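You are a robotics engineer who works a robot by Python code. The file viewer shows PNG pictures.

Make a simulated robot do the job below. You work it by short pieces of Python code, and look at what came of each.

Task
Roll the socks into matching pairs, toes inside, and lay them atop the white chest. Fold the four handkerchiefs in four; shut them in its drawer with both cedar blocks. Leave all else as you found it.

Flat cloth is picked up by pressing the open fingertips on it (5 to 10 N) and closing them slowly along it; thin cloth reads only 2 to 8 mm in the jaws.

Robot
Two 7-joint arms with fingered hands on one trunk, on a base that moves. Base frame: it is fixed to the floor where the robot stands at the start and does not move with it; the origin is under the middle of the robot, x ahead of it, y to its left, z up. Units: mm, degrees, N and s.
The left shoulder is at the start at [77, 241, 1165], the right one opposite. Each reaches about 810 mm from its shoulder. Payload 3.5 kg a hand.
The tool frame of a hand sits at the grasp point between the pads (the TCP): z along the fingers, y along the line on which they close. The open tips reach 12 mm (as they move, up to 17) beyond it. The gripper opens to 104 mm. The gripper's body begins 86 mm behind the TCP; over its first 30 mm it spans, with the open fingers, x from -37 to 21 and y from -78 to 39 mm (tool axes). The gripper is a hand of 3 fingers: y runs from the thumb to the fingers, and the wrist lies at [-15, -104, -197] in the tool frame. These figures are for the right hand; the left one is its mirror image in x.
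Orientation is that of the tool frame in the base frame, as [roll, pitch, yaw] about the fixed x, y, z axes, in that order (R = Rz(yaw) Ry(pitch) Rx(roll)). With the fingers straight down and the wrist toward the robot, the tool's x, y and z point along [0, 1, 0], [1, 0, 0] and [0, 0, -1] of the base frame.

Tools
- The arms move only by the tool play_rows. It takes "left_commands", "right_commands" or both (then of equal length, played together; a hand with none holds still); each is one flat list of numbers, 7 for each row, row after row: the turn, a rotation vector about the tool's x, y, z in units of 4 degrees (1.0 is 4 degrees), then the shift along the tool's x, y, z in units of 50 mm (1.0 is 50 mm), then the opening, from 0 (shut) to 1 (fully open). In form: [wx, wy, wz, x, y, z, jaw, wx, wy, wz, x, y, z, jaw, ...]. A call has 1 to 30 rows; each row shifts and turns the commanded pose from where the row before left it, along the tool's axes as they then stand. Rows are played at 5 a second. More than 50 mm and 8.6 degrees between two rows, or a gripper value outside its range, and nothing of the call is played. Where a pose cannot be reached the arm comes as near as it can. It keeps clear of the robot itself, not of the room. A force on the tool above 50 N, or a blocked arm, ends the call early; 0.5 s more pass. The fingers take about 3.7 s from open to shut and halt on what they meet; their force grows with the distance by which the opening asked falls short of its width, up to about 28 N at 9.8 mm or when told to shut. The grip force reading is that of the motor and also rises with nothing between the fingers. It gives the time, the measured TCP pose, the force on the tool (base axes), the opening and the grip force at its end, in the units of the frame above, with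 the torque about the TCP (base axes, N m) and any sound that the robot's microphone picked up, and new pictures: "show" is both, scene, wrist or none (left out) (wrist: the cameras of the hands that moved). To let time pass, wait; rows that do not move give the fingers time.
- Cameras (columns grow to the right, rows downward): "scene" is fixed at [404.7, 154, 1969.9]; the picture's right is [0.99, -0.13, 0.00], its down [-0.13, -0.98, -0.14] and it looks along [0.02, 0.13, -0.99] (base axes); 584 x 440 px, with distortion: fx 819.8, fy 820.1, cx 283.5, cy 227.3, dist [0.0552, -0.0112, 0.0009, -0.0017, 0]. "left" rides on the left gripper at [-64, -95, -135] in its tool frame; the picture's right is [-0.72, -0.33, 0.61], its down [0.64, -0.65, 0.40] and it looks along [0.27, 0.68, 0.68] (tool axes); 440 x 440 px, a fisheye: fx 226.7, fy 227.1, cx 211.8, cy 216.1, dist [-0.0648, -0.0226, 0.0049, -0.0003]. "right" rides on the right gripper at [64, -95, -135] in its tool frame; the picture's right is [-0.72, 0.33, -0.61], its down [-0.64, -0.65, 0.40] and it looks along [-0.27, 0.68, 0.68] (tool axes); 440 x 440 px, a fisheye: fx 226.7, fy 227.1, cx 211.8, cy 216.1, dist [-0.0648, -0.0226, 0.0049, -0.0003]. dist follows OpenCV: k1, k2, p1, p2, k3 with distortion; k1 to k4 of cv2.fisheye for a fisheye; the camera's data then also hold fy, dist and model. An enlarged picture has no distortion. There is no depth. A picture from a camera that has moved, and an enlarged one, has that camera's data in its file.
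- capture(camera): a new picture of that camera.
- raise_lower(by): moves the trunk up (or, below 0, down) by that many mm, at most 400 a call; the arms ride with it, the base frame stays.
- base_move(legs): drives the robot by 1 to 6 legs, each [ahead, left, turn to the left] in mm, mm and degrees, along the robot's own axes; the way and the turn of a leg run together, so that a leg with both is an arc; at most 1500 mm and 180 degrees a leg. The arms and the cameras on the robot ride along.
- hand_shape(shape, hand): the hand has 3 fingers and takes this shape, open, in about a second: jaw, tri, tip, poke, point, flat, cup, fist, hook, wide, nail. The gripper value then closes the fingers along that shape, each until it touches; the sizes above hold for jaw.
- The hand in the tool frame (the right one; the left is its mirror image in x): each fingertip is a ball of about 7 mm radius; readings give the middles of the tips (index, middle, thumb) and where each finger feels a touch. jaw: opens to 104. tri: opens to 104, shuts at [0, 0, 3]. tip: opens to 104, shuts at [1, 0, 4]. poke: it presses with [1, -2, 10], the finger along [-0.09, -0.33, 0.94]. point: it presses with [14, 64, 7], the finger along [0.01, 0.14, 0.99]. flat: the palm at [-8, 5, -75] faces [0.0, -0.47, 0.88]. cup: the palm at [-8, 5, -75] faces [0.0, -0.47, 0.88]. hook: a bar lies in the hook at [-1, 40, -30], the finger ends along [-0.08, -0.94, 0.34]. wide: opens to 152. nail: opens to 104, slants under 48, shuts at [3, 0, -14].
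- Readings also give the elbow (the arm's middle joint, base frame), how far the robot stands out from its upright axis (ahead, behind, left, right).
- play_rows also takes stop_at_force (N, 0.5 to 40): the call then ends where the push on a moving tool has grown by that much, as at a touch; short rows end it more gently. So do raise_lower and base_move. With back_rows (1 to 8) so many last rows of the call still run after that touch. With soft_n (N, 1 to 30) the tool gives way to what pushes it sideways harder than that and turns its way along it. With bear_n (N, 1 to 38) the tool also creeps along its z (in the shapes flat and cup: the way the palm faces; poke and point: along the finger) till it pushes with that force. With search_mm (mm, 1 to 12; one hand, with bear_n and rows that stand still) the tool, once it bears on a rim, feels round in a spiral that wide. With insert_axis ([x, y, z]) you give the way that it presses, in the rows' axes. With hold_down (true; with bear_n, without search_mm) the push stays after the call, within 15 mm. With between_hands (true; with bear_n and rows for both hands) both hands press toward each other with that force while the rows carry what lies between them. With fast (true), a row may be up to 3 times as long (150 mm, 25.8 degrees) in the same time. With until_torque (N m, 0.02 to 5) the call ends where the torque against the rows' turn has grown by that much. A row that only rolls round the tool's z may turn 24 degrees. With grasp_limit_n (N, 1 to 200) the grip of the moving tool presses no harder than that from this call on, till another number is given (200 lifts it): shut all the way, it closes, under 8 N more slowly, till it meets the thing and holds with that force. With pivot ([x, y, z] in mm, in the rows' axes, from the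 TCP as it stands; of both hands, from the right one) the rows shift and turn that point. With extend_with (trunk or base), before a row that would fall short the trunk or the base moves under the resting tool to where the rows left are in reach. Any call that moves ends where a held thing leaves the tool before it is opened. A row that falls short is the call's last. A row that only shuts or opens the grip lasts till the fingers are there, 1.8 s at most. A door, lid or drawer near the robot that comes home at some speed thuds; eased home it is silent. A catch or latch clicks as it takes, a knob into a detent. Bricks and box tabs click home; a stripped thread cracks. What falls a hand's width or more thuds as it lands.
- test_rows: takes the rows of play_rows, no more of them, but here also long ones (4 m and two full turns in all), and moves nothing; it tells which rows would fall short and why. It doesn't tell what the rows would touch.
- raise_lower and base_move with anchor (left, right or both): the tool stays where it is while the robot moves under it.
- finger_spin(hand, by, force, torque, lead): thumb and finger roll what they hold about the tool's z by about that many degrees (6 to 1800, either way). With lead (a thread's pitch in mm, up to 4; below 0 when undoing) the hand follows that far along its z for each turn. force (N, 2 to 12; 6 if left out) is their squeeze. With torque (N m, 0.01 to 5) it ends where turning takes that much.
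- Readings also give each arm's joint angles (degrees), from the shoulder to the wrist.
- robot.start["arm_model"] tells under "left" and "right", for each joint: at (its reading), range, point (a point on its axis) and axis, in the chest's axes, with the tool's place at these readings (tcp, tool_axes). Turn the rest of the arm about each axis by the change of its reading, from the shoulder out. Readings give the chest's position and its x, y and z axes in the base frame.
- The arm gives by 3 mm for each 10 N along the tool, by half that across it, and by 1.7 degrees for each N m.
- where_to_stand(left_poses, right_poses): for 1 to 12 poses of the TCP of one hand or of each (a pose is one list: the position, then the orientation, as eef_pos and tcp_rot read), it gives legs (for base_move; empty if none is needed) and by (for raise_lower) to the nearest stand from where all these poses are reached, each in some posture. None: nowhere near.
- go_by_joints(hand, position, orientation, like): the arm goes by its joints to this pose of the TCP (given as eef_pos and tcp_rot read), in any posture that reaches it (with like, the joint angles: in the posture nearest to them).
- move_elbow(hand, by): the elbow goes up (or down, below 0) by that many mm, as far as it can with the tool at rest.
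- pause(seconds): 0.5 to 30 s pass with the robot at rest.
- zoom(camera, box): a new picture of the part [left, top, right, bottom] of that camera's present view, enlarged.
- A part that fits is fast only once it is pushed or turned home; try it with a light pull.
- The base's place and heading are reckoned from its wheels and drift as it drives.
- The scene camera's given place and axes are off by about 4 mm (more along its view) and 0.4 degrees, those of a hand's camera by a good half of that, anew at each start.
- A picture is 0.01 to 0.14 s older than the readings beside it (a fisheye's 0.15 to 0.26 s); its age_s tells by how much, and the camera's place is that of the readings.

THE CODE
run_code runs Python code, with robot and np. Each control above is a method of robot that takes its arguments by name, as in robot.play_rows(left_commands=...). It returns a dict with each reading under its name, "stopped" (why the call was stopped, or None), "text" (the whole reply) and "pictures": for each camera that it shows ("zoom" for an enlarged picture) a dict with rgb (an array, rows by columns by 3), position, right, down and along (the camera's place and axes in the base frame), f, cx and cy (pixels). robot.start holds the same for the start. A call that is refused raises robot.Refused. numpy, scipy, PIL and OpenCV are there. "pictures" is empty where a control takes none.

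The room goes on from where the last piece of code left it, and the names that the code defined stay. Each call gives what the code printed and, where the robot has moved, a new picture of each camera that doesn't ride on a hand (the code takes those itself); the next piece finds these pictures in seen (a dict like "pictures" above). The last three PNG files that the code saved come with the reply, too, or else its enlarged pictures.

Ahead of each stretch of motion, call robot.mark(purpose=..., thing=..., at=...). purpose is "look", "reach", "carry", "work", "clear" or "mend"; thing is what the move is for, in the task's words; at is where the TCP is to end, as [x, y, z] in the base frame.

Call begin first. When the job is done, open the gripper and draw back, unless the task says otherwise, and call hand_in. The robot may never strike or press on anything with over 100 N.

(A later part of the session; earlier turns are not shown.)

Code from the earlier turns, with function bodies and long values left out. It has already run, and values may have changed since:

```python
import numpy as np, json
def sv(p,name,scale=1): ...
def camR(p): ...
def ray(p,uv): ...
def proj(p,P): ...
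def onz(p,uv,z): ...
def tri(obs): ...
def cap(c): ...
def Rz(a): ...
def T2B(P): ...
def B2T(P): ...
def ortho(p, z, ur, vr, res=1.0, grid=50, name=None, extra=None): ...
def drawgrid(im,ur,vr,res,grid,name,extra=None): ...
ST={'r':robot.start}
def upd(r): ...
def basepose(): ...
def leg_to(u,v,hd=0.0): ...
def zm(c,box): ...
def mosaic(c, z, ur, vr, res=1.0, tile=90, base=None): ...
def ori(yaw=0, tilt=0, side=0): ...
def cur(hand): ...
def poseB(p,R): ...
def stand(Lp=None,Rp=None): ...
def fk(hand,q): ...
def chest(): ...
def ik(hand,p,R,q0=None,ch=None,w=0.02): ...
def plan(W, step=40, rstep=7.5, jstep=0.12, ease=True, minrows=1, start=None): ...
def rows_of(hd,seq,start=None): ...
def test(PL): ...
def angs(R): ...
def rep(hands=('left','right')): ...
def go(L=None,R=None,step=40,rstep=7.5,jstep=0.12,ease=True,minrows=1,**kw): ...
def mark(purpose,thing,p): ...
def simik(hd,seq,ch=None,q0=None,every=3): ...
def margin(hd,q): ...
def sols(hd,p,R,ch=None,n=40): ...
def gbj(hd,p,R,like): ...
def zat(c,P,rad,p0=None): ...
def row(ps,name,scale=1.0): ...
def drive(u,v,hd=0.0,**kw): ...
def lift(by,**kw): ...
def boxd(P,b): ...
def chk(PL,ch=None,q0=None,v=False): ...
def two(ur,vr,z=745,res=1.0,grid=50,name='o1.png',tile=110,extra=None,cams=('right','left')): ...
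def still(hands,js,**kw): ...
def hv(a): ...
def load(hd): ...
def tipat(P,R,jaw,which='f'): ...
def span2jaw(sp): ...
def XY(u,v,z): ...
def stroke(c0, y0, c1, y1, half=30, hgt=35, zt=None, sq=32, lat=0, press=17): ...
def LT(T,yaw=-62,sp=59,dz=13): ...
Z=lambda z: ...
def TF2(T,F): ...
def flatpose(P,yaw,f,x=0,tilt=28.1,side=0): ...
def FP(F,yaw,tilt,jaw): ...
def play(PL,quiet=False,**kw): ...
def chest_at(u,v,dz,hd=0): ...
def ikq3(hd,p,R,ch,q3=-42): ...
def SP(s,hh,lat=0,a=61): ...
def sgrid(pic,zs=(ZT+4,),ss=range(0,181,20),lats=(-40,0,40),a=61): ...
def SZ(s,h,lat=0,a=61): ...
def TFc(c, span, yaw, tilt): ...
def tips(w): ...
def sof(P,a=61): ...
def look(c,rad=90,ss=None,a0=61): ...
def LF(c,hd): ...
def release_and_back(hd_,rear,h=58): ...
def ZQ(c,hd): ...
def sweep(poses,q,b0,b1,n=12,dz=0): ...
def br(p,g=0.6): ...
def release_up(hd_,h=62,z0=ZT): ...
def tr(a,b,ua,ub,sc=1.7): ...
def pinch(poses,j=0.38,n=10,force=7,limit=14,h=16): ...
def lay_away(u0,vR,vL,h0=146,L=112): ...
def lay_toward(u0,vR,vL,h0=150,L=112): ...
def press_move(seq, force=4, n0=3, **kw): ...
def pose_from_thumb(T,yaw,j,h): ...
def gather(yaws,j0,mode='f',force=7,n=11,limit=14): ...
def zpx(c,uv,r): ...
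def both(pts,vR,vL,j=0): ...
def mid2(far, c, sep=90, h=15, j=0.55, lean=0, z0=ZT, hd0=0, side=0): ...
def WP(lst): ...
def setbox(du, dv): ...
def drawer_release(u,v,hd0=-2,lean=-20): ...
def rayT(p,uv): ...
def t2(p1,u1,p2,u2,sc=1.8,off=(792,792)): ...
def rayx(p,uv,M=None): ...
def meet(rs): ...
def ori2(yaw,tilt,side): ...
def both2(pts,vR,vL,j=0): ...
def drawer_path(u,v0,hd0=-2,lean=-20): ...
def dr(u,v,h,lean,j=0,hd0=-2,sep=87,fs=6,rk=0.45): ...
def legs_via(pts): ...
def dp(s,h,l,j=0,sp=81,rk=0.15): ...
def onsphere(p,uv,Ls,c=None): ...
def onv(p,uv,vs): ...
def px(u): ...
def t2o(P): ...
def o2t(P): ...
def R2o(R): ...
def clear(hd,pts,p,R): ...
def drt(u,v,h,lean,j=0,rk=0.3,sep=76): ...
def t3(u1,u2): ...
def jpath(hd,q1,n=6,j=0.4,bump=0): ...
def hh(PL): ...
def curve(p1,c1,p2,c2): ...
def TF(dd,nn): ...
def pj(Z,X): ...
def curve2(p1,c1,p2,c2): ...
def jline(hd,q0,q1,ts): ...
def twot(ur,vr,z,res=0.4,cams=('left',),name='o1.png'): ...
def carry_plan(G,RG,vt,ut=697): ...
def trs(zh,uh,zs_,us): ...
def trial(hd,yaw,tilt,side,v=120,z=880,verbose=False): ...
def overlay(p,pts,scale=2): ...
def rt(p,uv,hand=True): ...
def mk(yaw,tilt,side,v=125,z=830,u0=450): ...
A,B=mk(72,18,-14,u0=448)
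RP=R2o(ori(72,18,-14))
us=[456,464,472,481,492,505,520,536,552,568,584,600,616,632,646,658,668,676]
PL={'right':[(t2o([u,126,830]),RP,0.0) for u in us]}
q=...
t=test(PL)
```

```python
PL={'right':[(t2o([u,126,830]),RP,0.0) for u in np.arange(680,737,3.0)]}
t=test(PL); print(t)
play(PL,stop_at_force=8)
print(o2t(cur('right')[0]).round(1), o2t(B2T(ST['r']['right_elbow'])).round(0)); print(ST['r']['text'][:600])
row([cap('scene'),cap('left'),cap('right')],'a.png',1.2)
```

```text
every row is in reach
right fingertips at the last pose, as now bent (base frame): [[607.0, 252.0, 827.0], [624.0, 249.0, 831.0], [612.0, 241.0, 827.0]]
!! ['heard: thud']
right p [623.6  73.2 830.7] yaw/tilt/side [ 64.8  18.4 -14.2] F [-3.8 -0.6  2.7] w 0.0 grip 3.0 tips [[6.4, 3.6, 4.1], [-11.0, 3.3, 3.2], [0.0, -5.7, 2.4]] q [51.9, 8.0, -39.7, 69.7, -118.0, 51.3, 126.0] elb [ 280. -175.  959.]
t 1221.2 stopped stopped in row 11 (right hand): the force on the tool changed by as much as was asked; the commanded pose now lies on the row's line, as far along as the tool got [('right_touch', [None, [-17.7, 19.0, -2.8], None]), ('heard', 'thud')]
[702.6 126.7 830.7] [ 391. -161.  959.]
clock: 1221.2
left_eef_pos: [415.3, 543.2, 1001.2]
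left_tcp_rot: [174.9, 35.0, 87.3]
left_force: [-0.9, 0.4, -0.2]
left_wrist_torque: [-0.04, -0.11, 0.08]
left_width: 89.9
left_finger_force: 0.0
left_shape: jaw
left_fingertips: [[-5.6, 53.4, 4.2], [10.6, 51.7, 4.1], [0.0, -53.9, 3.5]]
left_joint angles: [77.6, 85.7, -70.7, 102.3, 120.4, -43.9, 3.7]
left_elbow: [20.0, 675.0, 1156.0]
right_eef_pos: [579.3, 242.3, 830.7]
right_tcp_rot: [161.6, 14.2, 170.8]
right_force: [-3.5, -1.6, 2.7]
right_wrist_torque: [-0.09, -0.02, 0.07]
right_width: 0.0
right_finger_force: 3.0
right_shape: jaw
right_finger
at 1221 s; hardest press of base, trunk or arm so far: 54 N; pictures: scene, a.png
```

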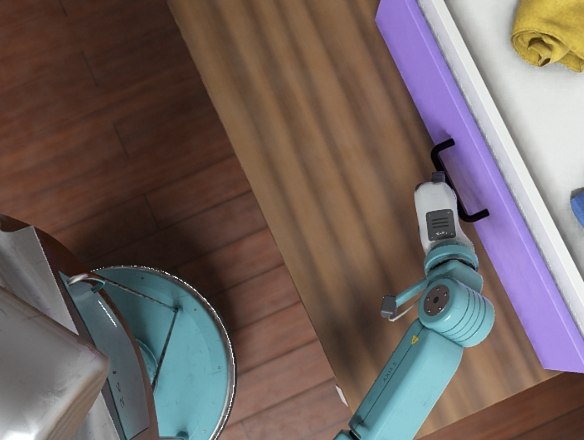

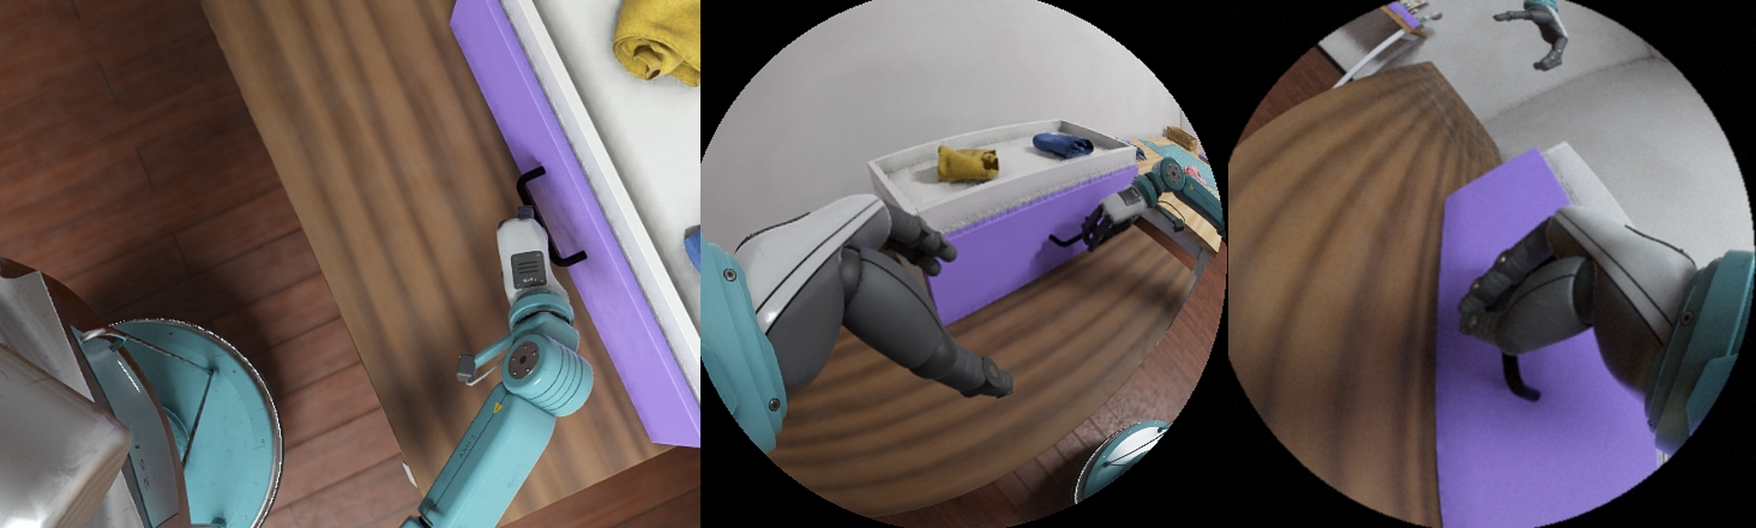

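```python
z1=zm('scene',[360,0,500,110]); z2=zm('scene',[484,270,584,390]); z3=zm('left',[130,90,380,280]); z4=zm('right',[230,90,330,190])
row([z1,z2],'a.png',1.1); row([br(z3,0.8),br(z4,0.8)],'b.png',1.4)
```

```text
at 1221 s; hardest press of base, trunk or arm so far: 54 N; pictures: a.png, b.png
```

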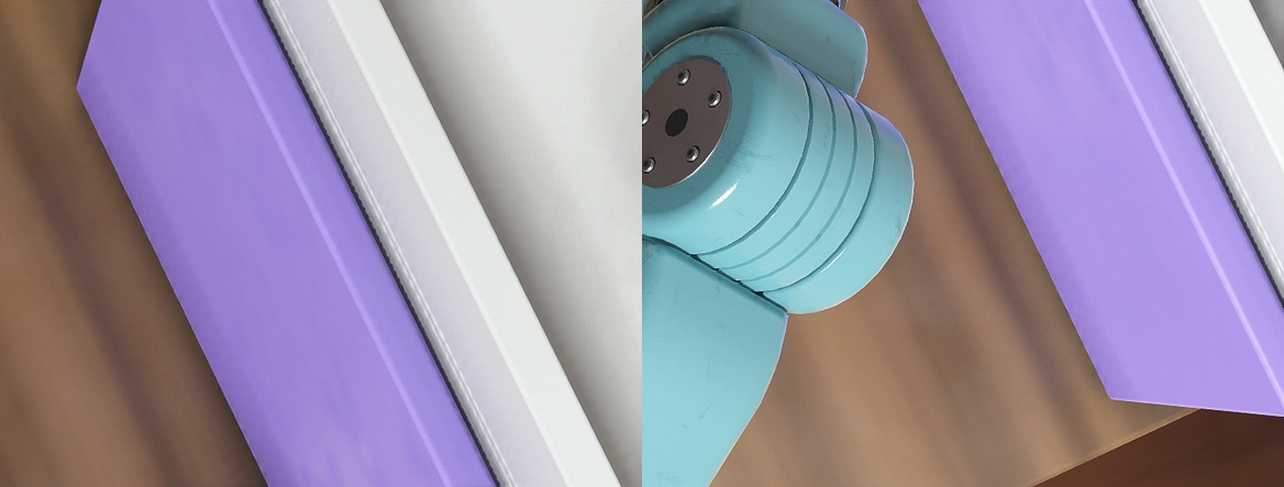

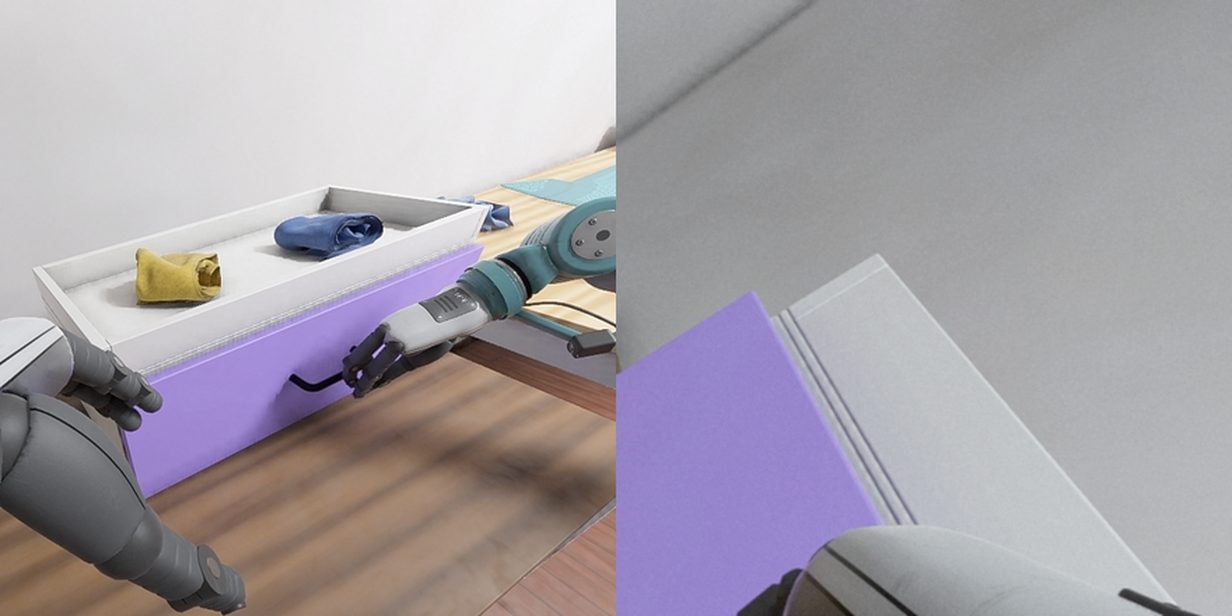

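```python
W={'right':[(t2o([665,120,838]),RP,0.0),(t2o([600,70,875]),RP,0.4),(t2o([545,10,915]),RP,0.85)]}
PL=plan(W,step=30,jstep=0.07)
t=test(PL); print(t)
if t.startswith('every'):
    mark('clear','the drawer of the white chest',PL['right'][-1][0])
    play(PL)
    robot.pause(seconds=1.0)
    s=cap('scene'); row([s,cap('left'),cap('right')],'a.png',1.2)
    z1=zm('scene',[360,0,584,260]); z3=zm('left',[150,90,370,250]); row([z1,br(z3,0.8)],'b.png',1.4)
```

```text
every row is in reach
right fingertips at the last pose, as now bent (base frame): [[439.0, 108.0, 912.0], [455.0, 104.0, 916.0], [443.0, 97.0, 912.0]]
right p [454.5 -23.6 915.3] yaw/tilt/side [ 64.9  17.7 -13.6] F [ 0.4 -0.6  1.4] w 87.8 grip 0.0 tips [[7.5, 51.9, 4.4], [-10.9, 50.5, 4.9], [0.2, -52.1, 2.7]] q [33.0, 37.0, -28.0, 125.0, -116.6, 65.3, 150.6] elb [ 166. -310.  947.]
t 1224.9 stopped None []
at 1226 s; hardest press of base, trunk or arm so far: 54 N; pictures: scene, a.png, b.png
```

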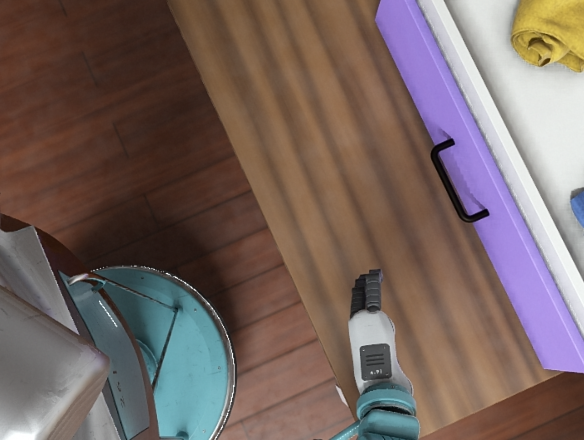

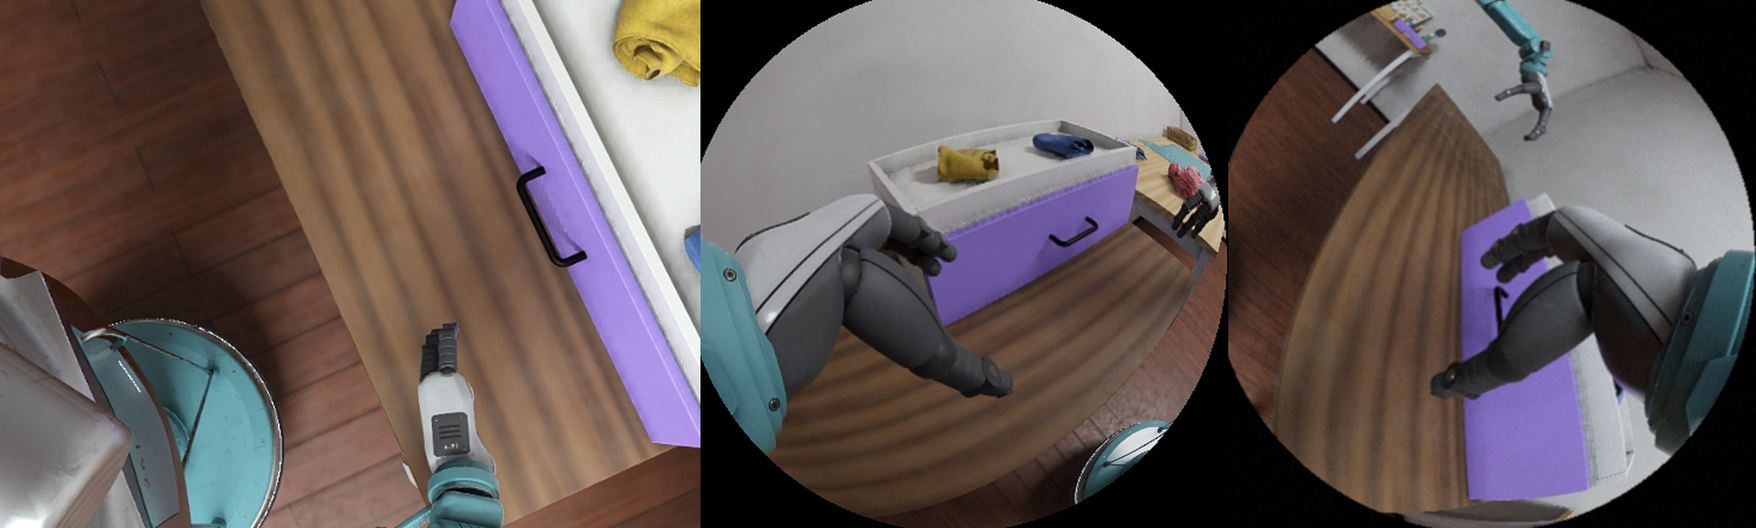

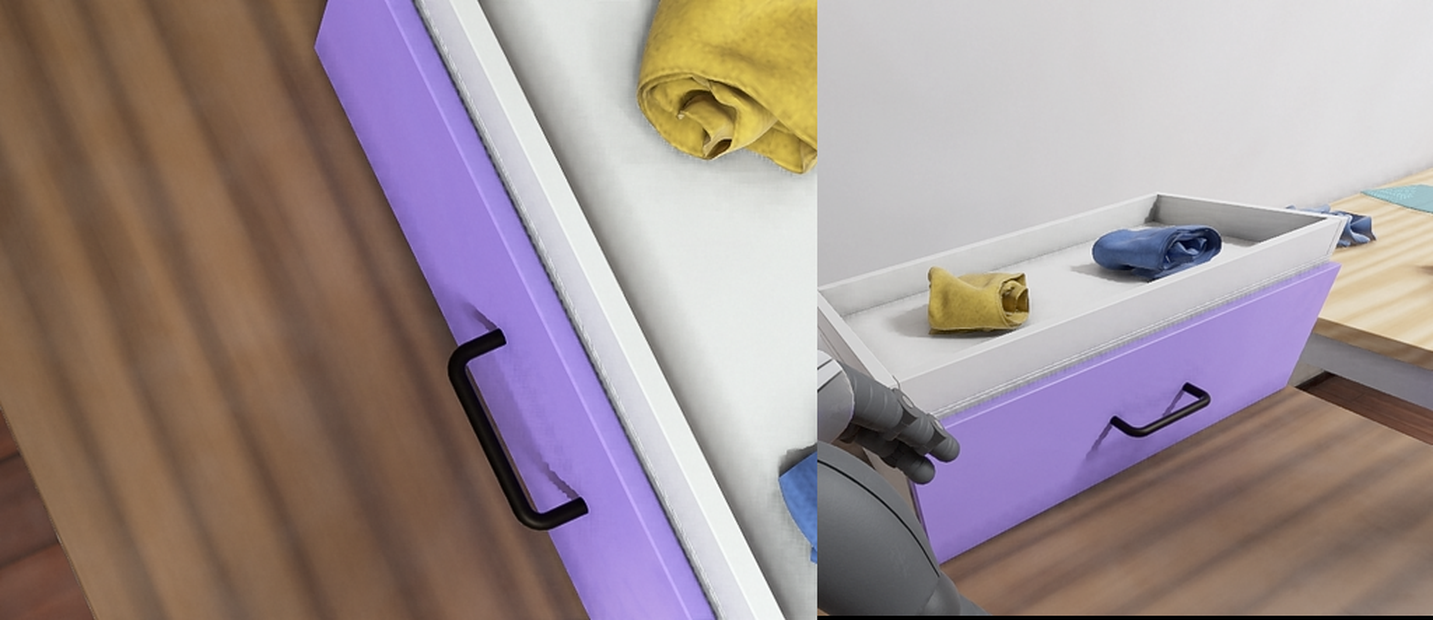

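Request:
hand_in()

```text
Handed in.
```

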